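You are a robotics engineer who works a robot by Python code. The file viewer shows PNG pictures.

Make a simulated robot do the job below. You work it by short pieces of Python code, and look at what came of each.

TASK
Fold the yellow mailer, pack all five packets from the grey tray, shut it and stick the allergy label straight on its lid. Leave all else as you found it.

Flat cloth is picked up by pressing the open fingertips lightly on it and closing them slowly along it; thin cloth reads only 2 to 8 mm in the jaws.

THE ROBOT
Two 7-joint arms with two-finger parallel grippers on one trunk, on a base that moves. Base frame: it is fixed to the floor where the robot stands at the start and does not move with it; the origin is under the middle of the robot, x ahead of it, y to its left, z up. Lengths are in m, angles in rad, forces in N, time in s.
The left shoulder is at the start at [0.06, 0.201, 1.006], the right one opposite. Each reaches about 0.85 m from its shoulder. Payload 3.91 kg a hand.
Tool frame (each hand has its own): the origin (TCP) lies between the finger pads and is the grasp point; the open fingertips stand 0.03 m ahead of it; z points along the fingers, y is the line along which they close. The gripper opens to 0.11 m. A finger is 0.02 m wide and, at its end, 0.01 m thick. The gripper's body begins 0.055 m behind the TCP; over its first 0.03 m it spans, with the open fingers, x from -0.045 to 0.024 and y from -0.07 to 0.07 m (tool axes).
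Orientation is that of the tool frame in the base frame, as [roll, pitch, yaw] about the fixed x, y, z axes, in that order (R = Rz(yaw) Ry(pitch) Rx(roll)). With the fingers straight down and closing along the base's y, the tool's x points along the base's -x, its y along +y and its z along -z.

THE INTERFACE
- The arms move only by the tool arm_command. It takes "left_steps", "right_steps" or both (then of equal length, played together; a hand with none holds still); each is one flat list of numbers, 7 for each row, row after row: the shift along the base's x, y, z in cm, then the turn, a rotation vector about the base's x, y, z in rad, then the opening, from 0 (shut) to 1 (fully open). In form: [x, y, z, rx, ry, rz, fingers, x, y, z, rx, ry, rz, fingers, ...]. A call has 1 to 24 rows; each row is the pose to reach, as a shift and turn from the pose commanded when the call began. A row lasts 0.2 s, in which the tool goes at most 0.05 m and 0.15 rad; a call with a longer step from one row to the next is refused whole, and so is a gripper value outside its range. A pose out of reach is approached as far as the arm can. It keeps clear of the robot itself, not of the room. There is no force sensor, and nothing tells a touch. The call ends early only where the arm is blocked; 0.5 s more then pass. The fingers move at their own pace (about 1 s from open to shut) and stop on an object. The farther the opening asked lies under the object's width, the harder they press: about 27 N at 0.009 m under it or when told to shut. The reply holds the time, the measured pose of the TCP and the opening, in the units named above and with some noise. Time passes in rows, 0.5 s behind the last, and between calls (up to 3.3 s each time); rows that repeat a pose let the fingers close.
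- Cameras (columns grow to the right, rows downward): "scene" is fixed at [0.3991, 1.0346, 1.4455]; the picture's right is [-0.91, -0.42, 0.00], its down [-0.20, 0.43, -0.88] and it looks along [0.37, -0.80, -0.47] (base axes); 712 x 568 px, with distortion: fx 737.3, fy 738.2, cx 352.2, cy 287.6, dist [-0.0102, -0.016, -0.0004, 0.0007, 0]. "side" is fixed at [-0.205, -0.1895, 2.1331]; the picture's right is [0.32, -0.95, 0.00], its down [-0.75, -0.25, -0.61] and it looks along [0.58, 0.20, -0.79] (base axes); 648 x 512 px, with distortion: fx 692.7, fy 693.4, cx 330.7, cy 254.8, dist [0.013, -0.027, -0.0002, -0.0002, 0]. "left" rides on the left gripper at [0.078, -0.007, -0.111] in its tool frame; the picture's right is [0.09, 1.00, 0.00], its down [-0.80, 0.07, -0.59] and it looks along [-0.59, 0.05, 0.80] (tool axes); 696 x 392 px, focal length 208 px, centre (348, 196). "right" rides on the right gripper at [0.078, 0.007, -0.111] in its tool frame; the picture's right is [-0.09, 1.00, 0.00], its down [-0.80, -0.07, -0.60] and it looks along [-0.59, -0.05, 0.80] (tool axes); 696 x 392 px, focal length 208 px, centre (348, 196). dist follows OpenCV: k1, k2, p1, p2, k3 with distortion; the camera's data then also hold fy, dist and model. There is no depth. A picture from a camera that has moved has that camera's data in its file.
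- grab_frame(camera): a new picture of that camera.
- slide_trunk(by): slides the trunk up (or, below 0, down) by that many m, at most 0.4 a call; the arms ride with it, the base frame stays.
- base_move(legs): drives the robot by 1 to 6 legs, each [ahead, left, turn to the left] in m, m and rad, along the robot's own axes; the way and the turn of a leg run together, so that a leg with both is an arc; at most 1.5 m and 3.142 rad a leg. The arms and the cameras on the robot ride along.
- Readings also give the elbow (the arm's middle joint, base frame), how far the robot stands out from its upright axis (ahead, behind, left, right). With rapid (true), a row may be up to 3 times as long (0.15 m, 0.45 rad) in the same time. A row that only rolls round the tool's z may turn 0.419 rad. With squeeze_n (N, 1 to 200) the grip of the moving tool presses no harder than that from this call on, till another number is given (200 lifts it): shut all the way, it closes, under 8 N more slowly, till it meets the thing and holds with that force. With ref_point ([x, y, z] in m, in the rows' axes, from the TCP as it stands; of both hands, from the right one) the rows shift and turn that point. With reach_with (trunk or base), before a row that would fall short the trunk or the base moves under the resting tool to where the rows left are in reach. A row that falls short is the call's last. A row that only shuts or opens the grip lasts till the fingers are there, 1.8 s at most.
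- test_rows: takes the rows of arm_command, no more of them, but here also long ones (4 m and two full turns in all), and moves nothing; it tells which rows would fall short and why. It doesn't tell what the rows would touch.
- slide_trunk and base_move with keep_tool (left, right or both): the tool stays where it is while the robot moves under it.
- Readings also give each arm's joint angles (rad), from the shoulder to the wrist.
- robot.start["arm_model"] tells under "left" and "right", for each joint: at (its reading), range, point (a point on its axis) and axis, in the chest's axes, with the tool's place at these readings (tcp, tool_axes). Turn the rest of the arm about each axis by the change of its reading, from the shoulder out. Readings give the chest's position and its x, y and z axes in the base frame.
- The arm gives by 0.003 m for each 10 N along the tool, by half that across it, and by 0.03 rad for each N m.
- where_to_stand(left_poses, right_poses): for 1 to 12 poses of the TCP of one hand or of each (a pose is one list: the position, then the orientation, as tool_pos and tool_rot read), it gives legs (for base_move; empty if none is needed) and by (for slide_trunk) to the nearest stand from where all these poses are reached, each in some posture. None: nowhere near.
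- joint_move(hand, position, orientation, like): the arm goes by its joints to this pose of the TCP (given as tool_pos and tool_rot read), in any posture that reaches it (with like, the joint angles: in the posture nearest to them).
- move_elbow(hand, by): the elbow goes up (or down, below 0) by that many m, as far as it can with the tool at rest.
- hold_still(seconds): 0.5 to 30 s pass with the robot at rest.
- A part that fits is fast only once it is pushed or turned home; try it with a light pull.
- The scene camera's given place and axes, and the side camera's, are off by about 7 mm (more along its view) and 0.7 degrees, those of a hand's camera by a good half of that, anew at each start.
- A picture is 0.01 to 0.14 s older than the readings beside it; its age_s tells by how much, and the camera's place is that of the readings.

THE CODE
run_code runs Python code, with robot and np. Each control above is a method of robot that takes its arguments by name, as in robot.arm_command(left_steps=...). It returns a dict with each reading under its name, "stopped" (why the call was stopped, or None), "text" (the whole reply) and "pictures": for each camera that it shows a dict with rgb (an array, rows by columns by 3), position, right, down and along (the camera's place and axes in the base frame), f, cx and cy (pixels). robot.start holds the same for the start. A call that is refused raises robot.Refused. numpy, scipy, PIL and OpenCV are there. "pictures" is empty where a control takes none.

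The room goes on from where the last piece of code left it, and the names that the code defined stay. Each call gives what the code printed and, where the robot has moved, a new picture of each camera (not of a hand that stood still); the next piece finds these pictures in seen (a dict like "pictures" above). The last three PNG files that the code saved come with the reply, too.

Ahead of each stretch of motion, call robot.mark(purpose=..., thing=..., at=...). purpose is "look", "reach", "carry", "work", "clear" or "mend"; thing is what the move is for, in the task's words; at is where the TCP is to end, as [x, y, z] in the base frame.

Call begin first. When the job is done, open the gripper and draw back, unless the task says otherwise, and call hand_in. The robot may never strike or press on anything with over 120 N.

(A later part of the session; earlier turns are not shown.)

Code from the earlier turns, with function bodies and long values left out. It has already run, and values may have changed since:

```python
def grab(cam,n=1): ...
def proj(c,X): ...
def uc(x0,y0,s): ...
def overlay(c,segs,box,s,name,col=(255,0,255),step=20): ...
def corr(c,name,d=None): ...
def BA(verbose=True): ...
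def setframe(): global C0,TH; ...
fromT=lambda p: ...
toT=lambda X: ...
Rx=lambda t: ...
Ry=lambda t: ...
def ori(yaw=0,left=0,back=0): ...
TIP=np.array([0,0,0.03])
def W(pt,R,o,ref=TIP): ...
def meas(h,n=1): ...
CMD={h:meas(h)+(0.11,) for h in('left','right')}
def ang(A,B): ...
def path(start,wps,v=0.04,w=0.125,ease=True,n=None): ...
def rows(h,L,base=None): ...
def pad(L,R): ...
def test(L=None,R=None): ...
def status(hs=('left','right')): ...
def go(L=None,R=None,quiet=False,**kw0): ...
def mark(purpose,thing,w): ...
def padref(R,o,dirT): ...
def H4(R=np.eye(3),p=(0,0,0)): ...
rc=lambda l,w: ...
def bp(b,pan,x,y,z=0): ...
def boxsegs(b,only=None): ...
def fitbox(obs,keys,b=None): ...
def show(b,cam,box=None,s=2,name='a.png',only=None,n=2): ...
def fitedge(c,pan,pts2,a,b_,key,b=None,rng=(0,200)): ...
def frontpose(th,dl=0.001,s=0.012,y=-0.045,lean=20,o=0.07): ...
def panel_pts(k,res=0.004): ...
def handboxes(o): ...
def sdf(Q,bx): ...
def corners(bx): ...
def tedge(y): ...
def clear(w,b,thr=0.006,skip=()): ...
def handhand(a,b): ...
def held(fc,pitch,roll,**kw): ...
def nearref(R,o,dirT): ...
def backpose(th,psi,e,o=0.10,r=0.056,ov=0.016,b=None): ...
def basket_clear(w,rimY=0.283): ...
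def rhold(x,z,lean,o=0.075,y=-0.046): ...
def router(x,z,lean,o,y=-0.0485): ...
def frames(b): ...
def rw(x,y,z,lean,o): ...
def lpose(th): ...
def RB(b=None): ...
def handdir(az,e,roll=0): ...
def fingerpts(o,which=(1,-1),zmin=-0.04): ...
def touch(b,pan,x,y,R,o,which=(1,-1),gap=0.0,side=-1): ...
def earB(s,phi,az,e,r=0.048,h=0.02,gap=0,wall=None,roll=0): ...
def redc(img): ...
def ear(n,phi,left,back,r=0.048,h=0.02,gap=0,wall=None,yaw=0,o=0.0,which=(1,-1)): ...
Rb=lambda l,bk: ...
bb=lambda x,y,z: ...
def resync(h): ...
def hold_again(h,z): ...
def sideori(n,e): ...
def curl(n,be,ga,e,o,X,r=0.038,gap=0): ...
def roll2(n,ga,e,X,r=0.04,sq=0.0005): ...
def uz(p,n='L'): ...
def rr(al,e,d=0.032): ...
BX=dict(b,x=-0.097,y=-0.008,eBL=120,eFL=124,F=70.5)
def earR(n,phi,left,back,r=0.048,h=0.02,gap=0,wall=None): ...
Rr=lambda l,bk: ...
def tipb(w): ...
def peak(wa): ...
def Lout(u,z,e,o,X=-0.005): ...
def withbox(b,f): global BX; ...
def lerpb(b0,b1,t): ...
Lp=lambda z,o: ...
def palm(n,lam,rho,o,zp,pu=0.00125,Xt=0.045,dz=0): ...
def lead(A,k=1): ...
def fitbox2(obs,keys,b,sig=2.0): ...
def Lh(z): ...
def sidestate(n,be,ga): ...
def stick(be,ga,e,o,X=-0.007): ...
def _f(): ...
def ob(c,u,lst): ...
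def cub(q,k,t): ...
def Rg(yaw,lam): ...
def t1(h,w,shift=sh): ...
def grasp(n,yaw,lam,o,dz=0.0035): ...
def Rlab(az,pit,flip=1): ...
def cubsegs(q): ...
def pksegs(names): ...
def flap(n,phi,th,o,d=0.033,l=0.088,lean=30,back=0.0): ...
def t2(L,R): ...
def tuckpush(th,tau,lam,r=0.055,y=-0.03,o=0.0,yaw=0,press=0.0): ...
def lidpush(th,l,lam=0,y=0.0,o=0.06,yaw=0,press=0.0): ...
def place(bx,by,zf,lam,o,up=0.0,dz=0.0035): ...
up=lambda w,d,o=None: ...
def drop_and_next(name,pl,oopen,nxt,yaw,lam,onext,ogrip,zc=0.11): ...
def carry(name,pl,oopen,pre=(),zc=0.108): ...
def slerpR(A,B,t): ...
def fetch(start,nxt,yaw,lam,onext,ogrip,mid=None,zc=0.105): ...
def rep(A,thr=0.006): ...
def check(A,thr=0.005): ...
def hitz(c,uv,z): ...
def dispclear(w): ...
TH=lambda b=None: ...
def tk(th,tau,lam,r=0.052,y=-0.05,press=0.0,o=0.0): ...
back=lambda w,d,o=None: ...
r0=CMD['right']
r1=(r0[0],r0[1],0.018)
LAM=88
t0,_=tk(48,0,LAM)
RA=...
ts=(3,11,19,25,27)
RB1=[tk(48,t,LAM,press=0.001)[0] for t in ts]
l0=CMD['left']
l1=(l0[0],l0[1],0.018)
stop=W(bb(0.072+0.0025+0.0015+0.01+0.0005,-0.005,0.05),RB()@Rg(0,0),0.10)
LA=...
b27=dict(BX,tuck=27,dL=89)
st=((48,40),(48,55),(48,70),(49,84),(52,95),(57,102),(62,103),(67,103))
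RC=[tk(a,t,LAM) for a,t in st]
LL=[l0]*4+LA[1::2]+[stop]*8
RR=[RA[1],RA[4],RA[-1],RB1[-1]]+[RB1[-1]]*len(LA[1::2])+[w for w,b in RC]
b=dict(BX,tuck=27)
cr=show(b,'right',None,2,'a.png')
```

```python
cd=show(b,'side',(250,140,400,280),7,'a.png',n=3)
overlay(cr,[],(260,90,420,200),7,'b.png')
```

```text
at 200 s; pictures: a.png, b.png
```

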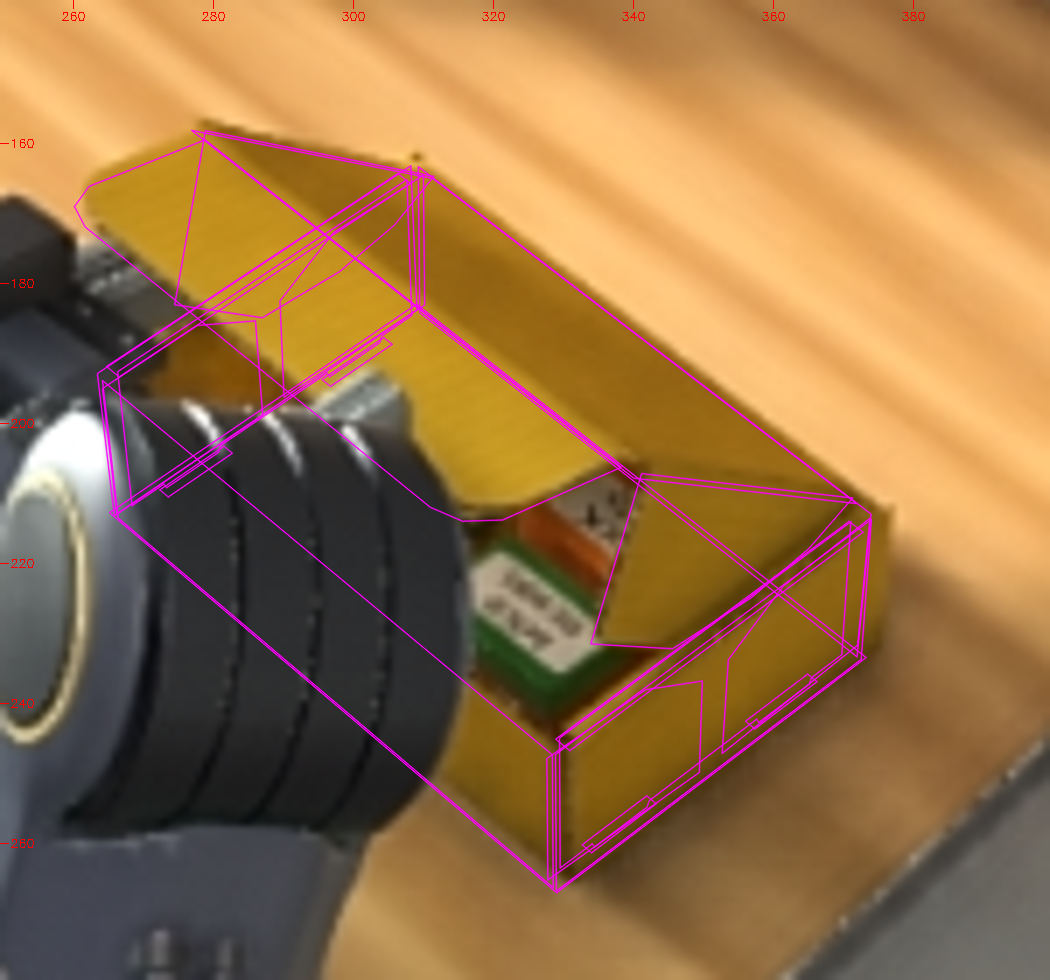

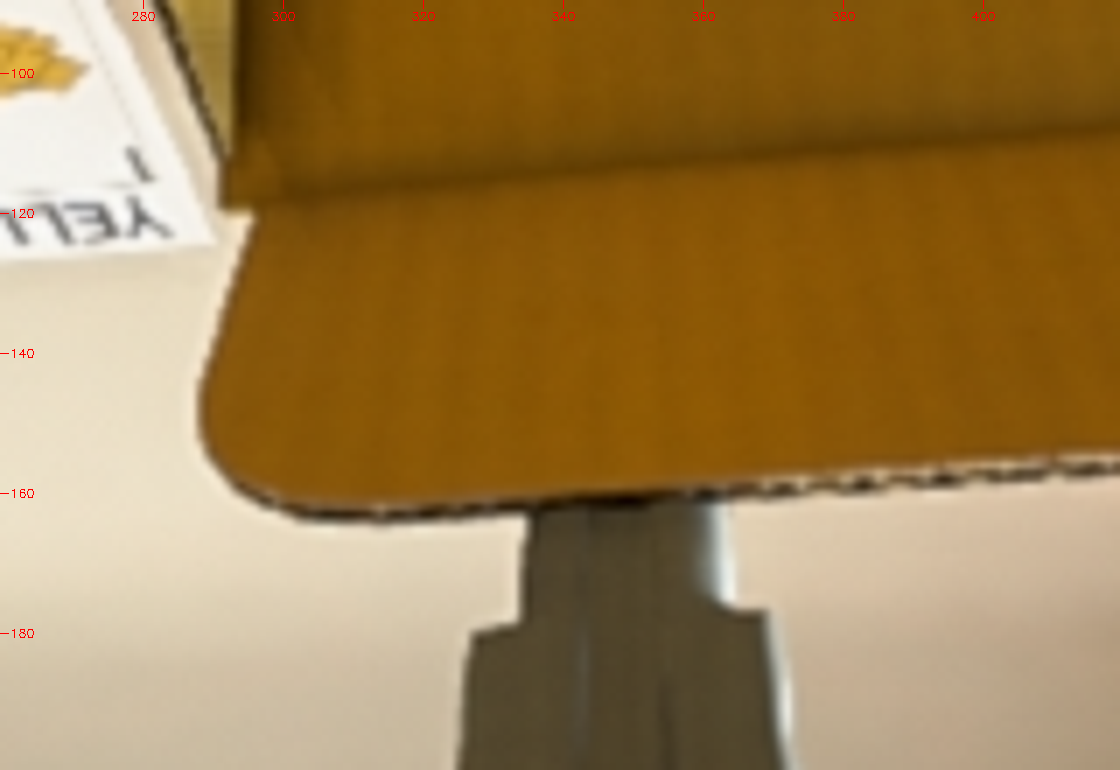

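```python
BX['x']=0.047
rr=tk(48,30,LAM,r=0.050,press=0.001)[0]
stop=W(bb(0.072+0.0025+0.0015+0.01+0.0005,-0.005,0.05),RB()@Rg(0,0),0.10)
LA=path(l1,[up(back(l1,0.045),(0,0.004,0)),W(bb(-0.045,0.165,0.15),RB()@Rg(0,55),0.03),W(bb(0.04,0.14,0.165),RB()@Rg(0,25),0.06),W(bb(0.096,0.04,0.115),RB()@Rg(0,4),0.10),W(bb(0.094,-0.005,0.07),RB()@Rg(0,0),0.10),stop])
b30=dict(BX,tuck=30,dL=89)
print([(i,clear(w,b30,0.008)) for i,w in enumerate(LA) if clear(w,b30,0.008)],min(handhand(rr,w) for w in LA))
mark('work','tuck flap of the mailer',rr)
if go([l0,l0,l1],[rr,rr,rr],quiet=True):
    cr=show(b30,'right',None,2,'a.png');cl=show(b30,'left',None,2,'b.png');cs=show(b30,'scene',(220,190,460,400),5,'c.png');print(t2(LA,None))
```

```text
[(0, ['dL/f+tip 5.2']), (13, ['B/f+tip 7.7', 'lid/f+tip 7.6']), (14, ['B/f+tip 1.5', 'lid/f+tip 1.5'])] (0.023, 'body/body')
every row is in reach
at 201 s; pictures: scene, right, left, side, a.png, b.png, c.png
```

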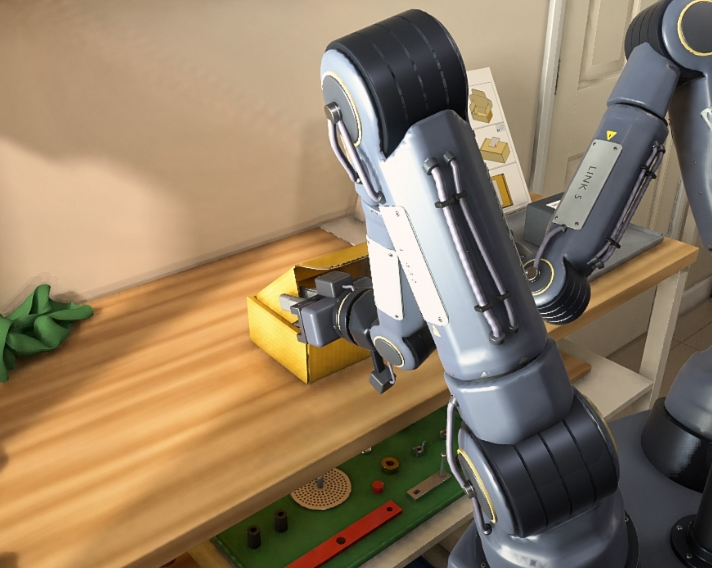

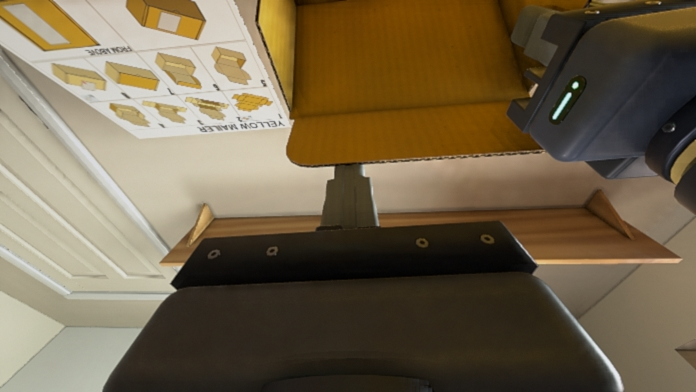

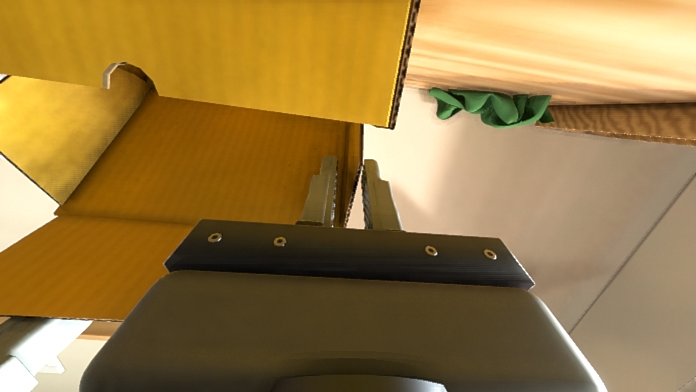

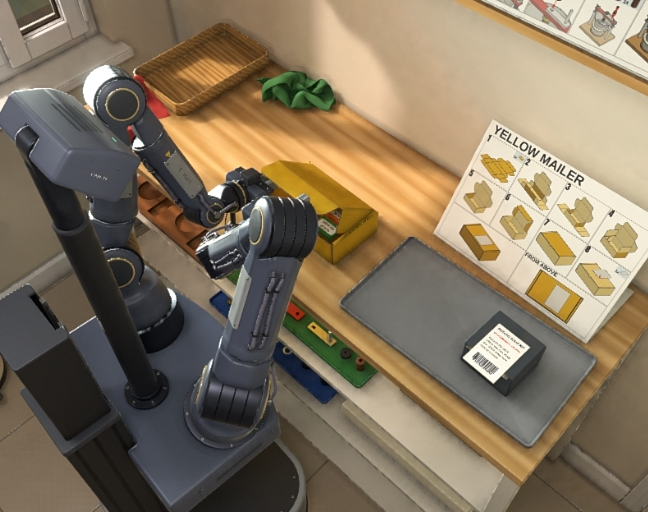

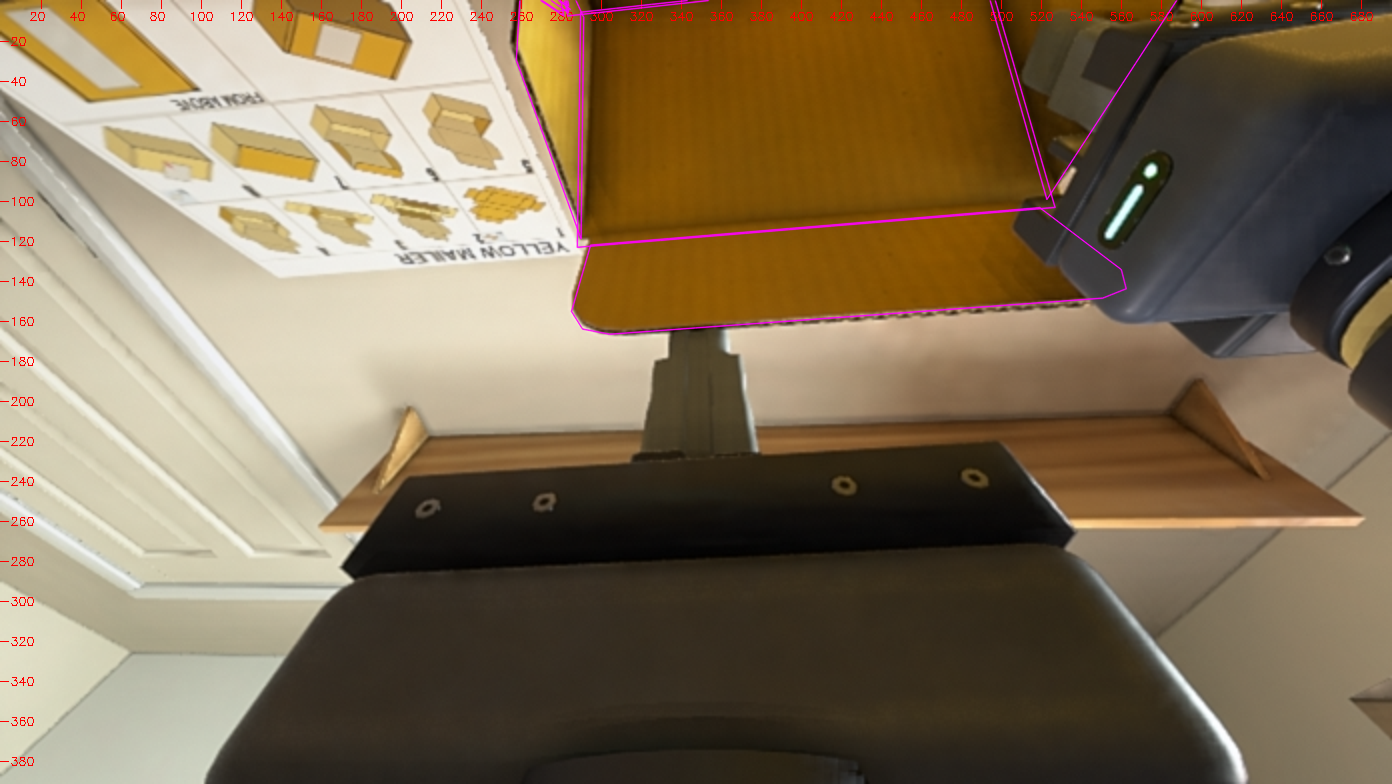

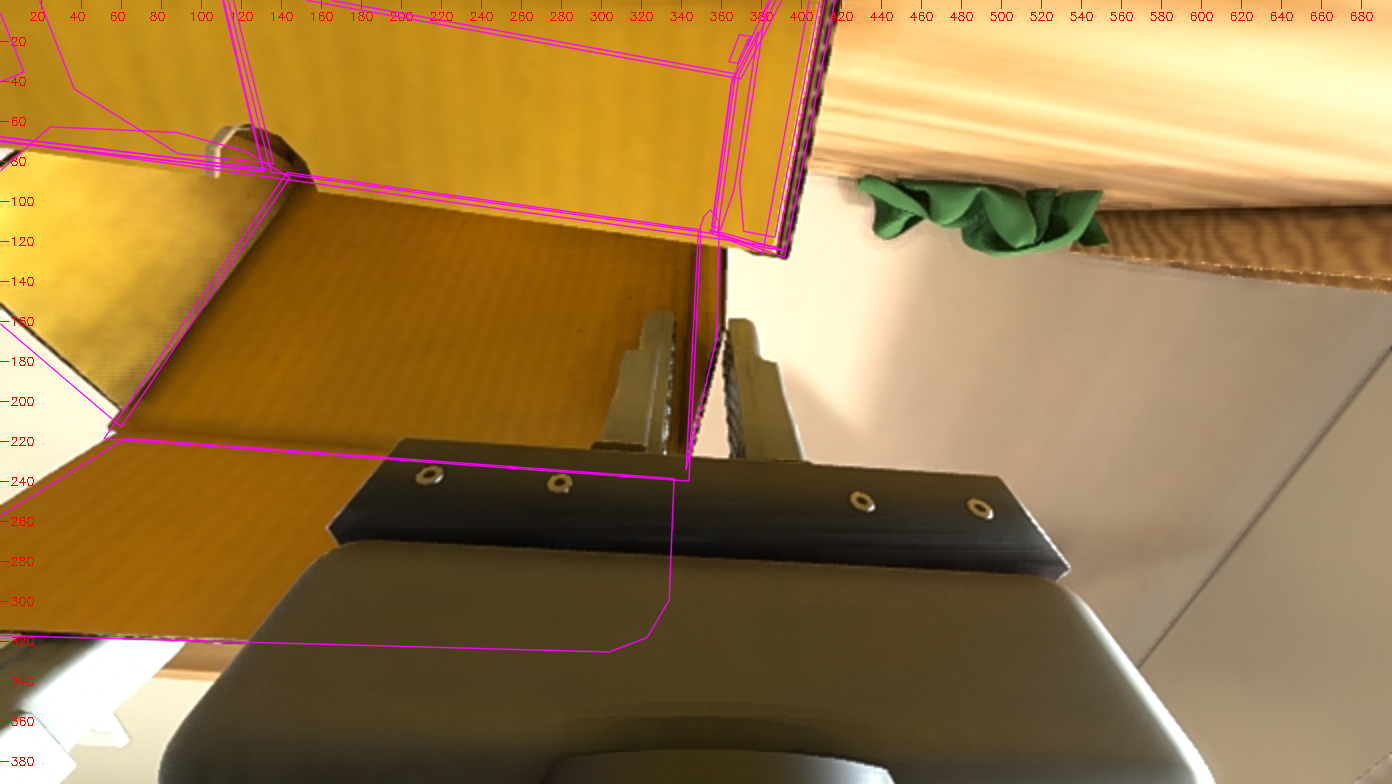

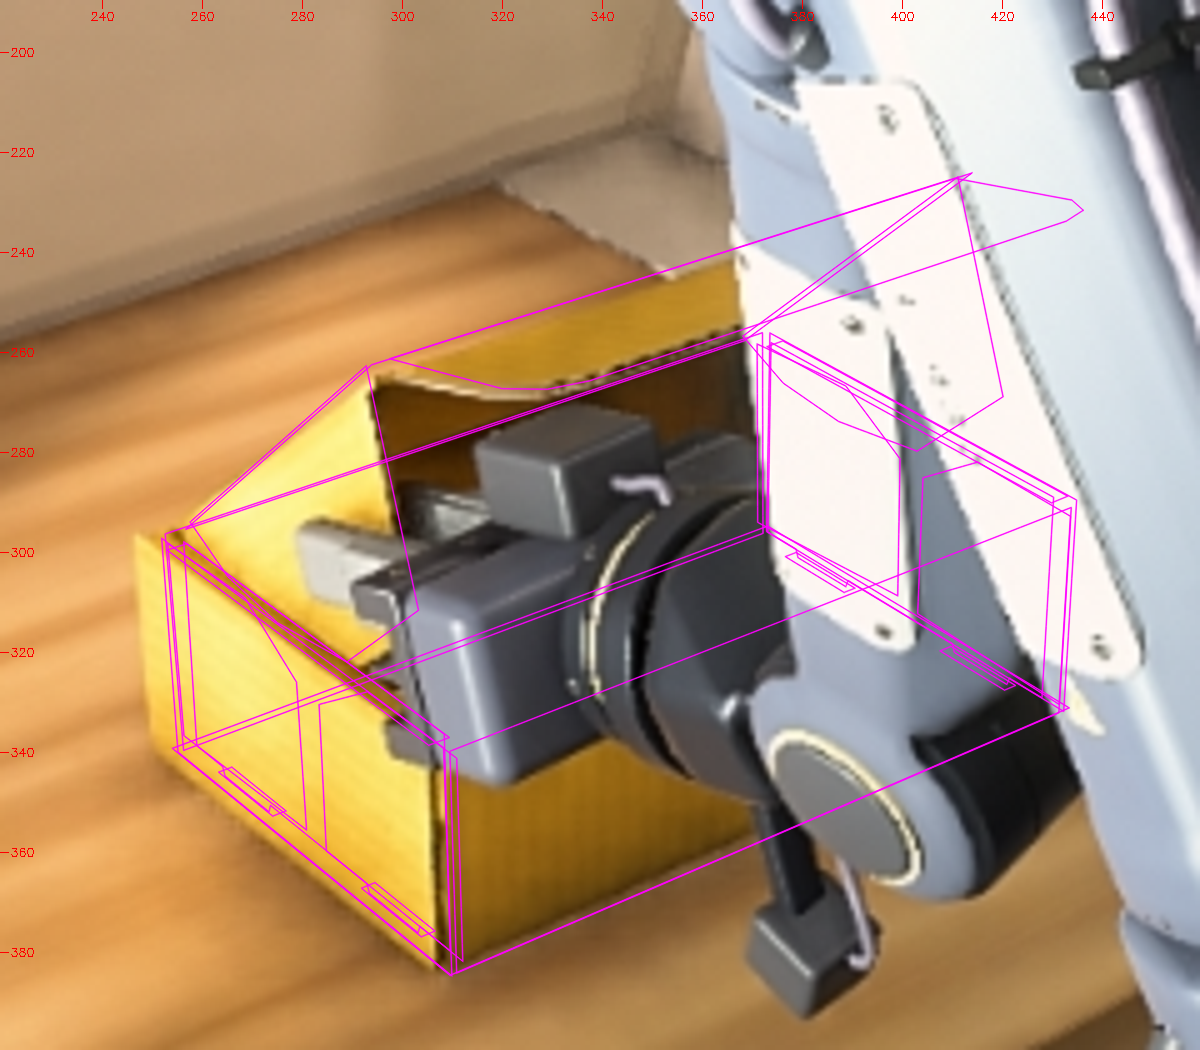

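```python
stop0=up(stop,(0.006,0,0))
LA=path(l1,[up(back(l1,0.045),(0,0.004,0)),W(bb(-0.045,0.165,0.15),RB()@Rg(0,55),0.03),W(bb(0.04,0.14,0.165),RB()@Rg(0,25),0.06),W(bb(0.098,0.04,0.115),RB()@Rg(0,4),0.10),W(bb(0.097,-0.005,0.07),RB()@Rg(0,0),0.10),stop0])
mark('reach','back wall of the mailer',stop0);go(LA,None)
b30=dict(BX,tuck=28,dL=89,lid=BX['lid']+2)
cr=show(b30,'right',None,2,'a.png');cl=show(b30,'left',None,2,'b.png');cs=show(b30,'scene',(220,190,460,400),5,'c.png')
```

```text
t 204.6
left tip [ 0.1392 -0.1655  0.0501] err mm [-0.3 -0.   0.1] rot [-0.002 -0.    -0.003] open 0.0998 q [-0.274, 0.948, 0.026, 0.969, -0.365, 1.344, 0.414] elb [-0.14 -0.04  0.36]
right tip [-0.0306 -0.2097  0.1873] err mm [-0.7  0.8  1. ] rot [-0.004 -0.001 -0.   ] open 0.0 q [-0.681, 0.67, 0.389, 2.281, -2.189, 1.597, 2.463] elb [-0.25 -0.41  0.44]
at 205 s; pictures: scene, left, side, a.png, b.png, c.png
```

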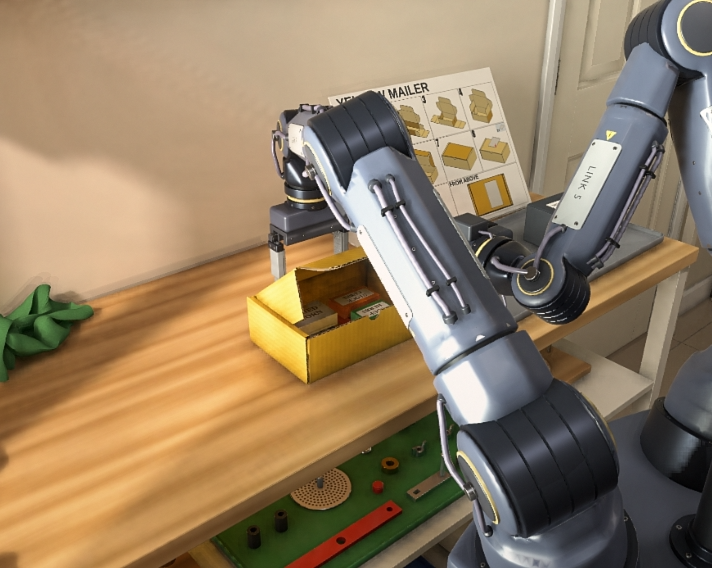

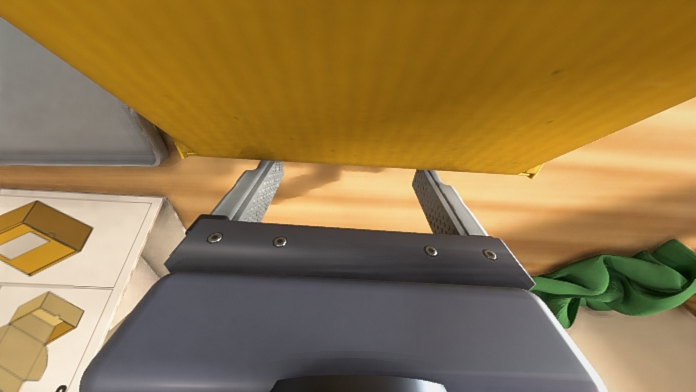

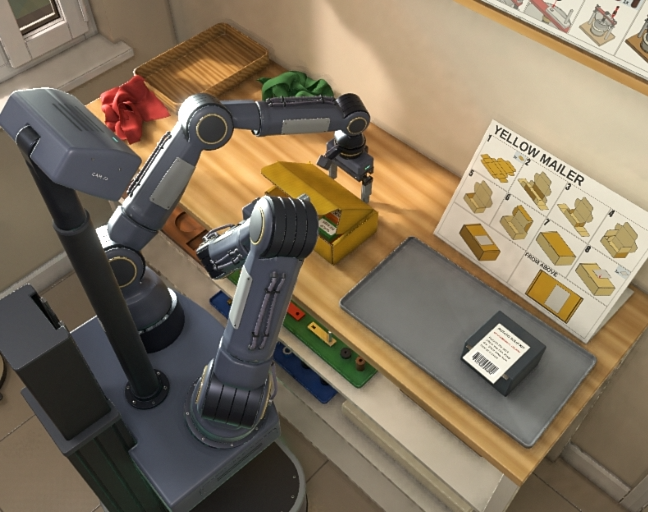

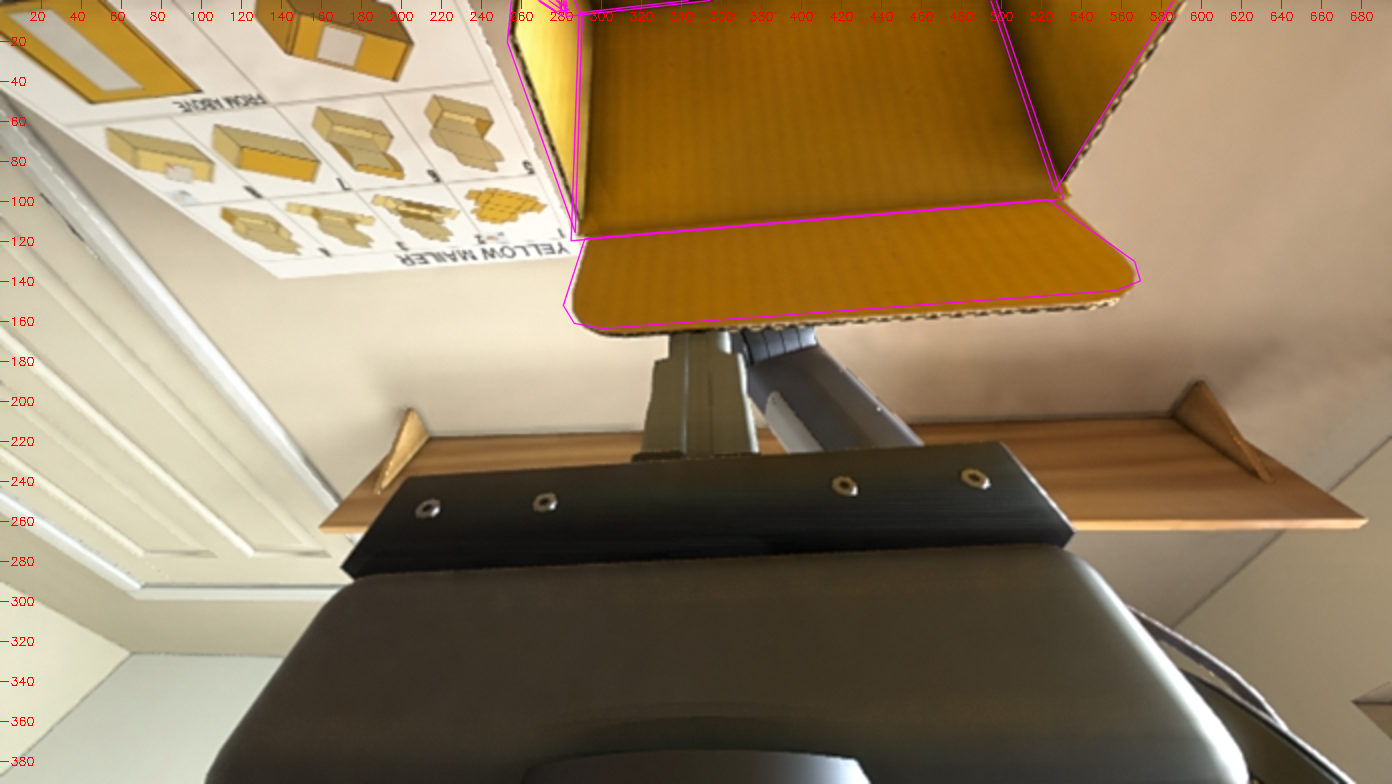

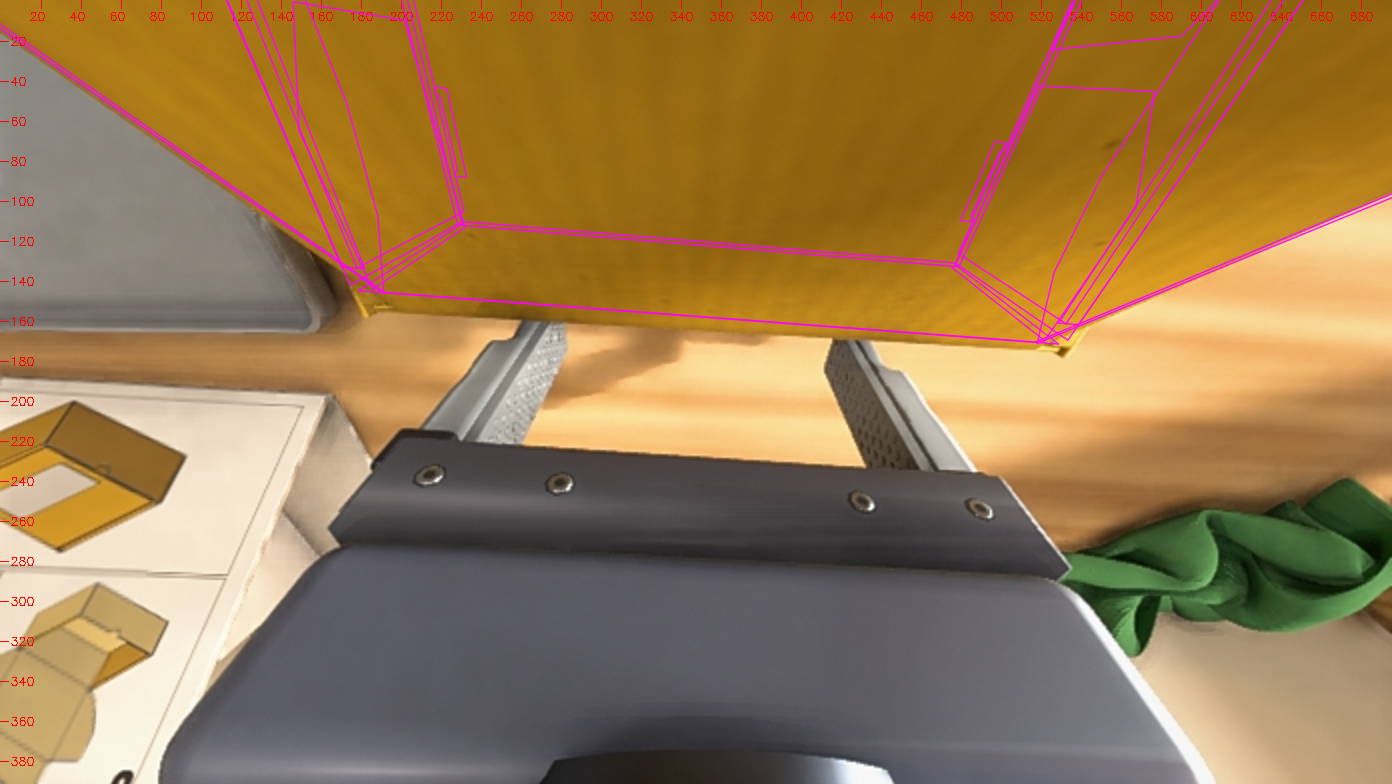

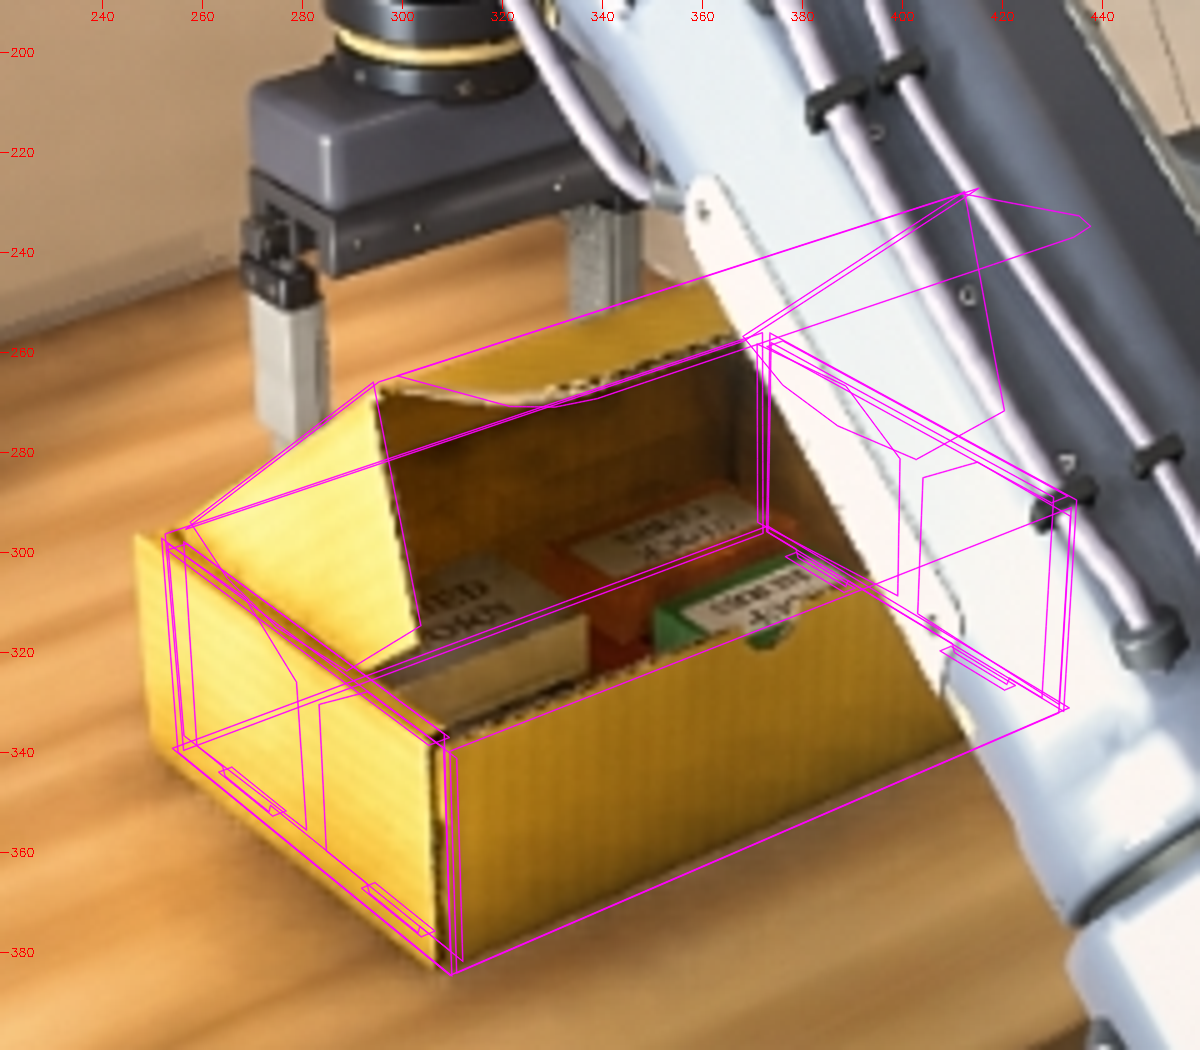

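```python
h2=lambda X,Y:((X+0.5)/2-0.5,(Y+0.5)/2-0.5)
us=uc(220,190,5)
obs=[(cl,('B',0.072,-0.103,-0.0025),h2(380,307)),(cl,('B',0.072,0.103,-0.0025),h2(1040,346)),
 (cr,('lid',0.138,-0.103,0),h2(578,236)),(cr,('lid',0.138,0.103,0),h2(1070,195)),
 (cr,('dL',0.061,-0.108,0),h2(1190,-8)),(cr,('dR',0.061,0.108,0),h2(513,30)),
 (cs,('dL',0.061,-0.108,-0.0025),us(418,648)),(cs,('lid',0.138,0.103,-0.0025),us(378,390))]
b=fitbox2([o for o in obs if o[1][0]!='dL' or o[0] is cs],['x','y','yaw','lid'],dict(b30))
for ta in (20,24,28):
    print(ta,proj(cr,fromT(bp(dict(b,tuck=ta),'tuck',0.065,-0.05,-0.0025))),clear((meas('right')+(0,)),dict(b,tuck=ta),0.01))
print(TH(b))
overlay(cl,boxsegs(b),(150,120,560,220),3,'a.png');overlay(cr,boxsegs(dict(b,tuck=24)),(240,0,610,190),4,'b.png')
```

```text
{'x': (0.0468, 0.9), 'y': (-0.1596, 1.0), 'yaw': (0.7937, 0.2), 'lid': (51.9176, 0.5)} 
off [-1.6  1.   2.1 -1.4  0.2  2.3] res [ 4.9 -0.6 -0.9  0.3 -1.2 -0.4  1.7 -0.2 -0.5  2.7 -0.3 -0.5  0.2  0.1]
20 [[347.1236 171.8649]] ['tuck/f+tip -3.7']
24 [[346.5368 167.1669]] ['tuck/f+tip 0.7']
28 [[345.9179 161.8841]] ['tuck/f+tip 5.2']
50.44854076541105
at 205 s; pictures: a.png, b.png
```

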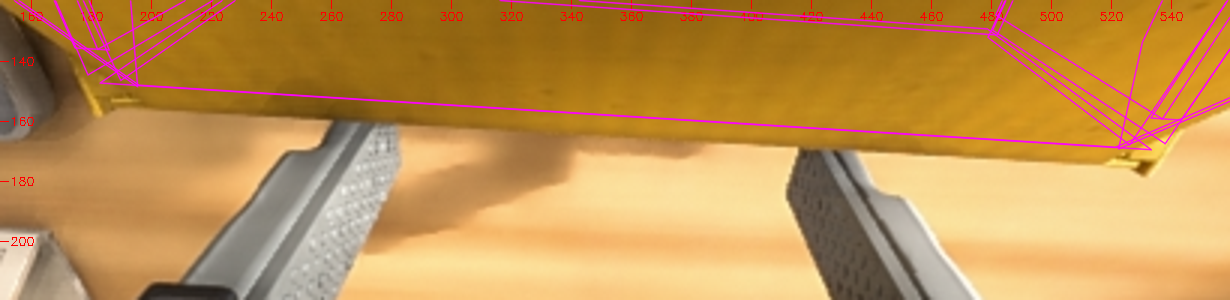

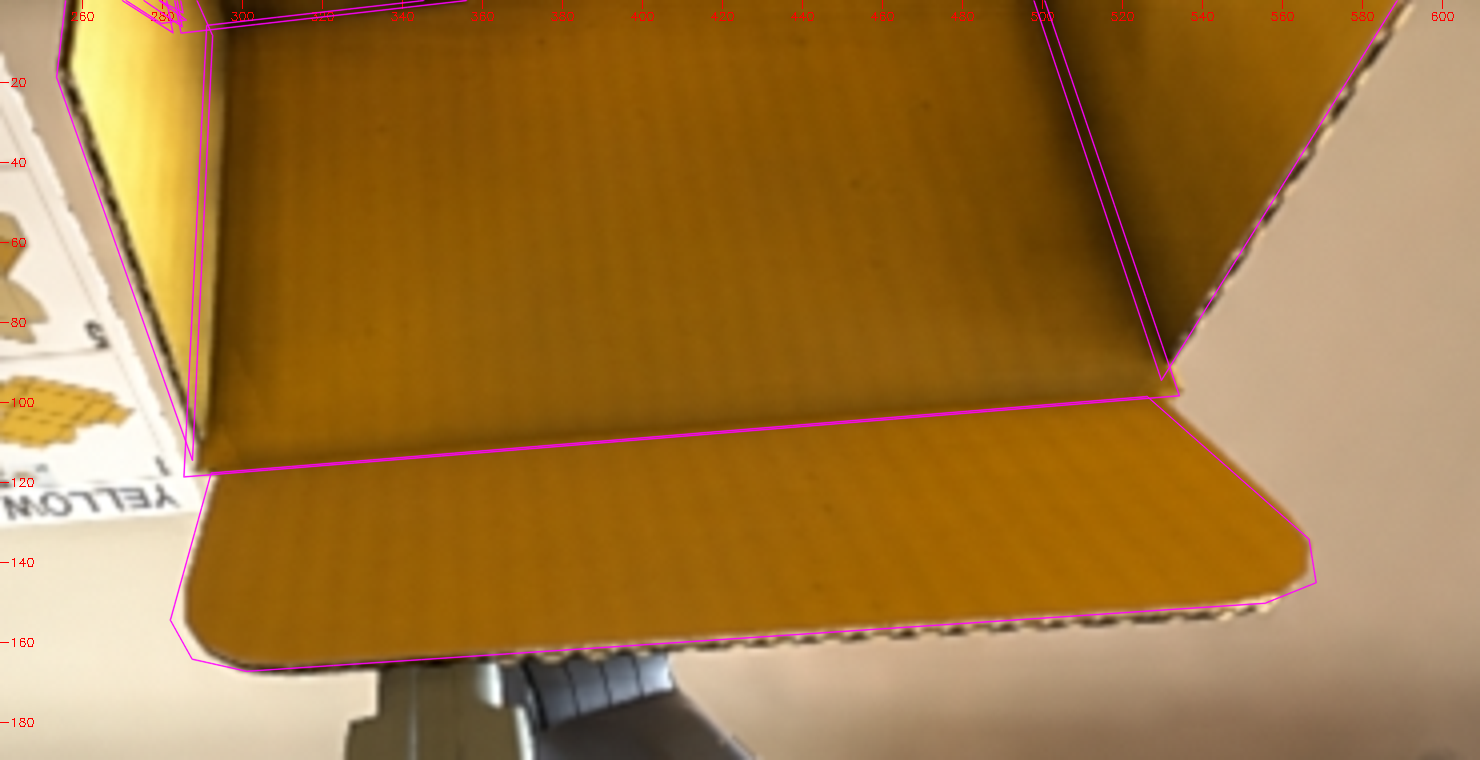

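```python
print(hitz(cl,(270,159.5),0.072),hitz(cl,(425,168.5),0.072))
BX.update(x=0.0478,y=-0.1596,yaw=1.0,lid=b['lid'],dL=88,dR=88,tuck=24)
stop=W(bb(0.072+0.0025+0.0015+0.01+0.0005,-0.005,0.05),RB()@Rg(0,0),0.10);print(stop[0]-CMD['left'][0])
yy=float(tipb(CMD['right'])[1])
st=((50.5,29,1),(50.5,37,1),(50.5,46,1.2),(50.5,56,1.5),(50.5,66,2),(50.5,76,2.3),(51,83,2.6),(51,86,2.7))
RC=[tk(a,t,LAM,r=0.051,y=yy,press=p*1e-3) for a,t,p in st]
print(tipb(CMD['right']),[tipb(w) for w,_ in RC])
mark('work','tuck flap of the mailer',RC[-1][0]);go([stop],[w for w,_ in RC])
b=RC[-1][1]
cr=show(b,'right',None,2,'a.png');cl=show(b,'left',None,2,'b.png');cs=show(b,'scene',(220,190,460,400),5,'c.png')
```

```text
[ 0.1242 -0.2164  0.072 ] [ 0.1224 -0.1186  0.072 ]
[-0.0051  0.0024  0.    ]
[-0.079 -0.05   0.186] [array([-0.082, -0.05 ,  0.18 ]), array([-0.083, -0.05 ,  0.171]), array([-0.083, -0.05 ,  0.163]), array([-0.081, -0.05 ,  0.154]), array([-0.078, -0.05 ,  0.145]), array([-0.073, -0.05 ,  0.137]), array([-0.069, -0.05 ,  0.131]), array([-0.067, -0.05 ,  0.129])]
t 206.5
left tip [ 0.1355 -0.1636  0.0505] err mm [ 1.1 -0.5  0.5] rot [-0.003 -0.001 -0.002] open 0.0998 q [-0.274, 0.927, 0.021, 1.002, -0.361, 1.328, 0.435] elb [-0.15 -0.04  0.36]
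right tip [-0.0186 -0.2113  0.1308] err mm [-0.5 -0.5  1.6] rot [-0.002 -0.    -0.003] open 0.0 q [-0.656, 0.855, 0.311, 2.286, -2.313, 1.682, 2.613] elb [-0.21 -0.37  0.41]
at 207 s; pictures: scene, right, left, side, a.png, b.png, c.png
```

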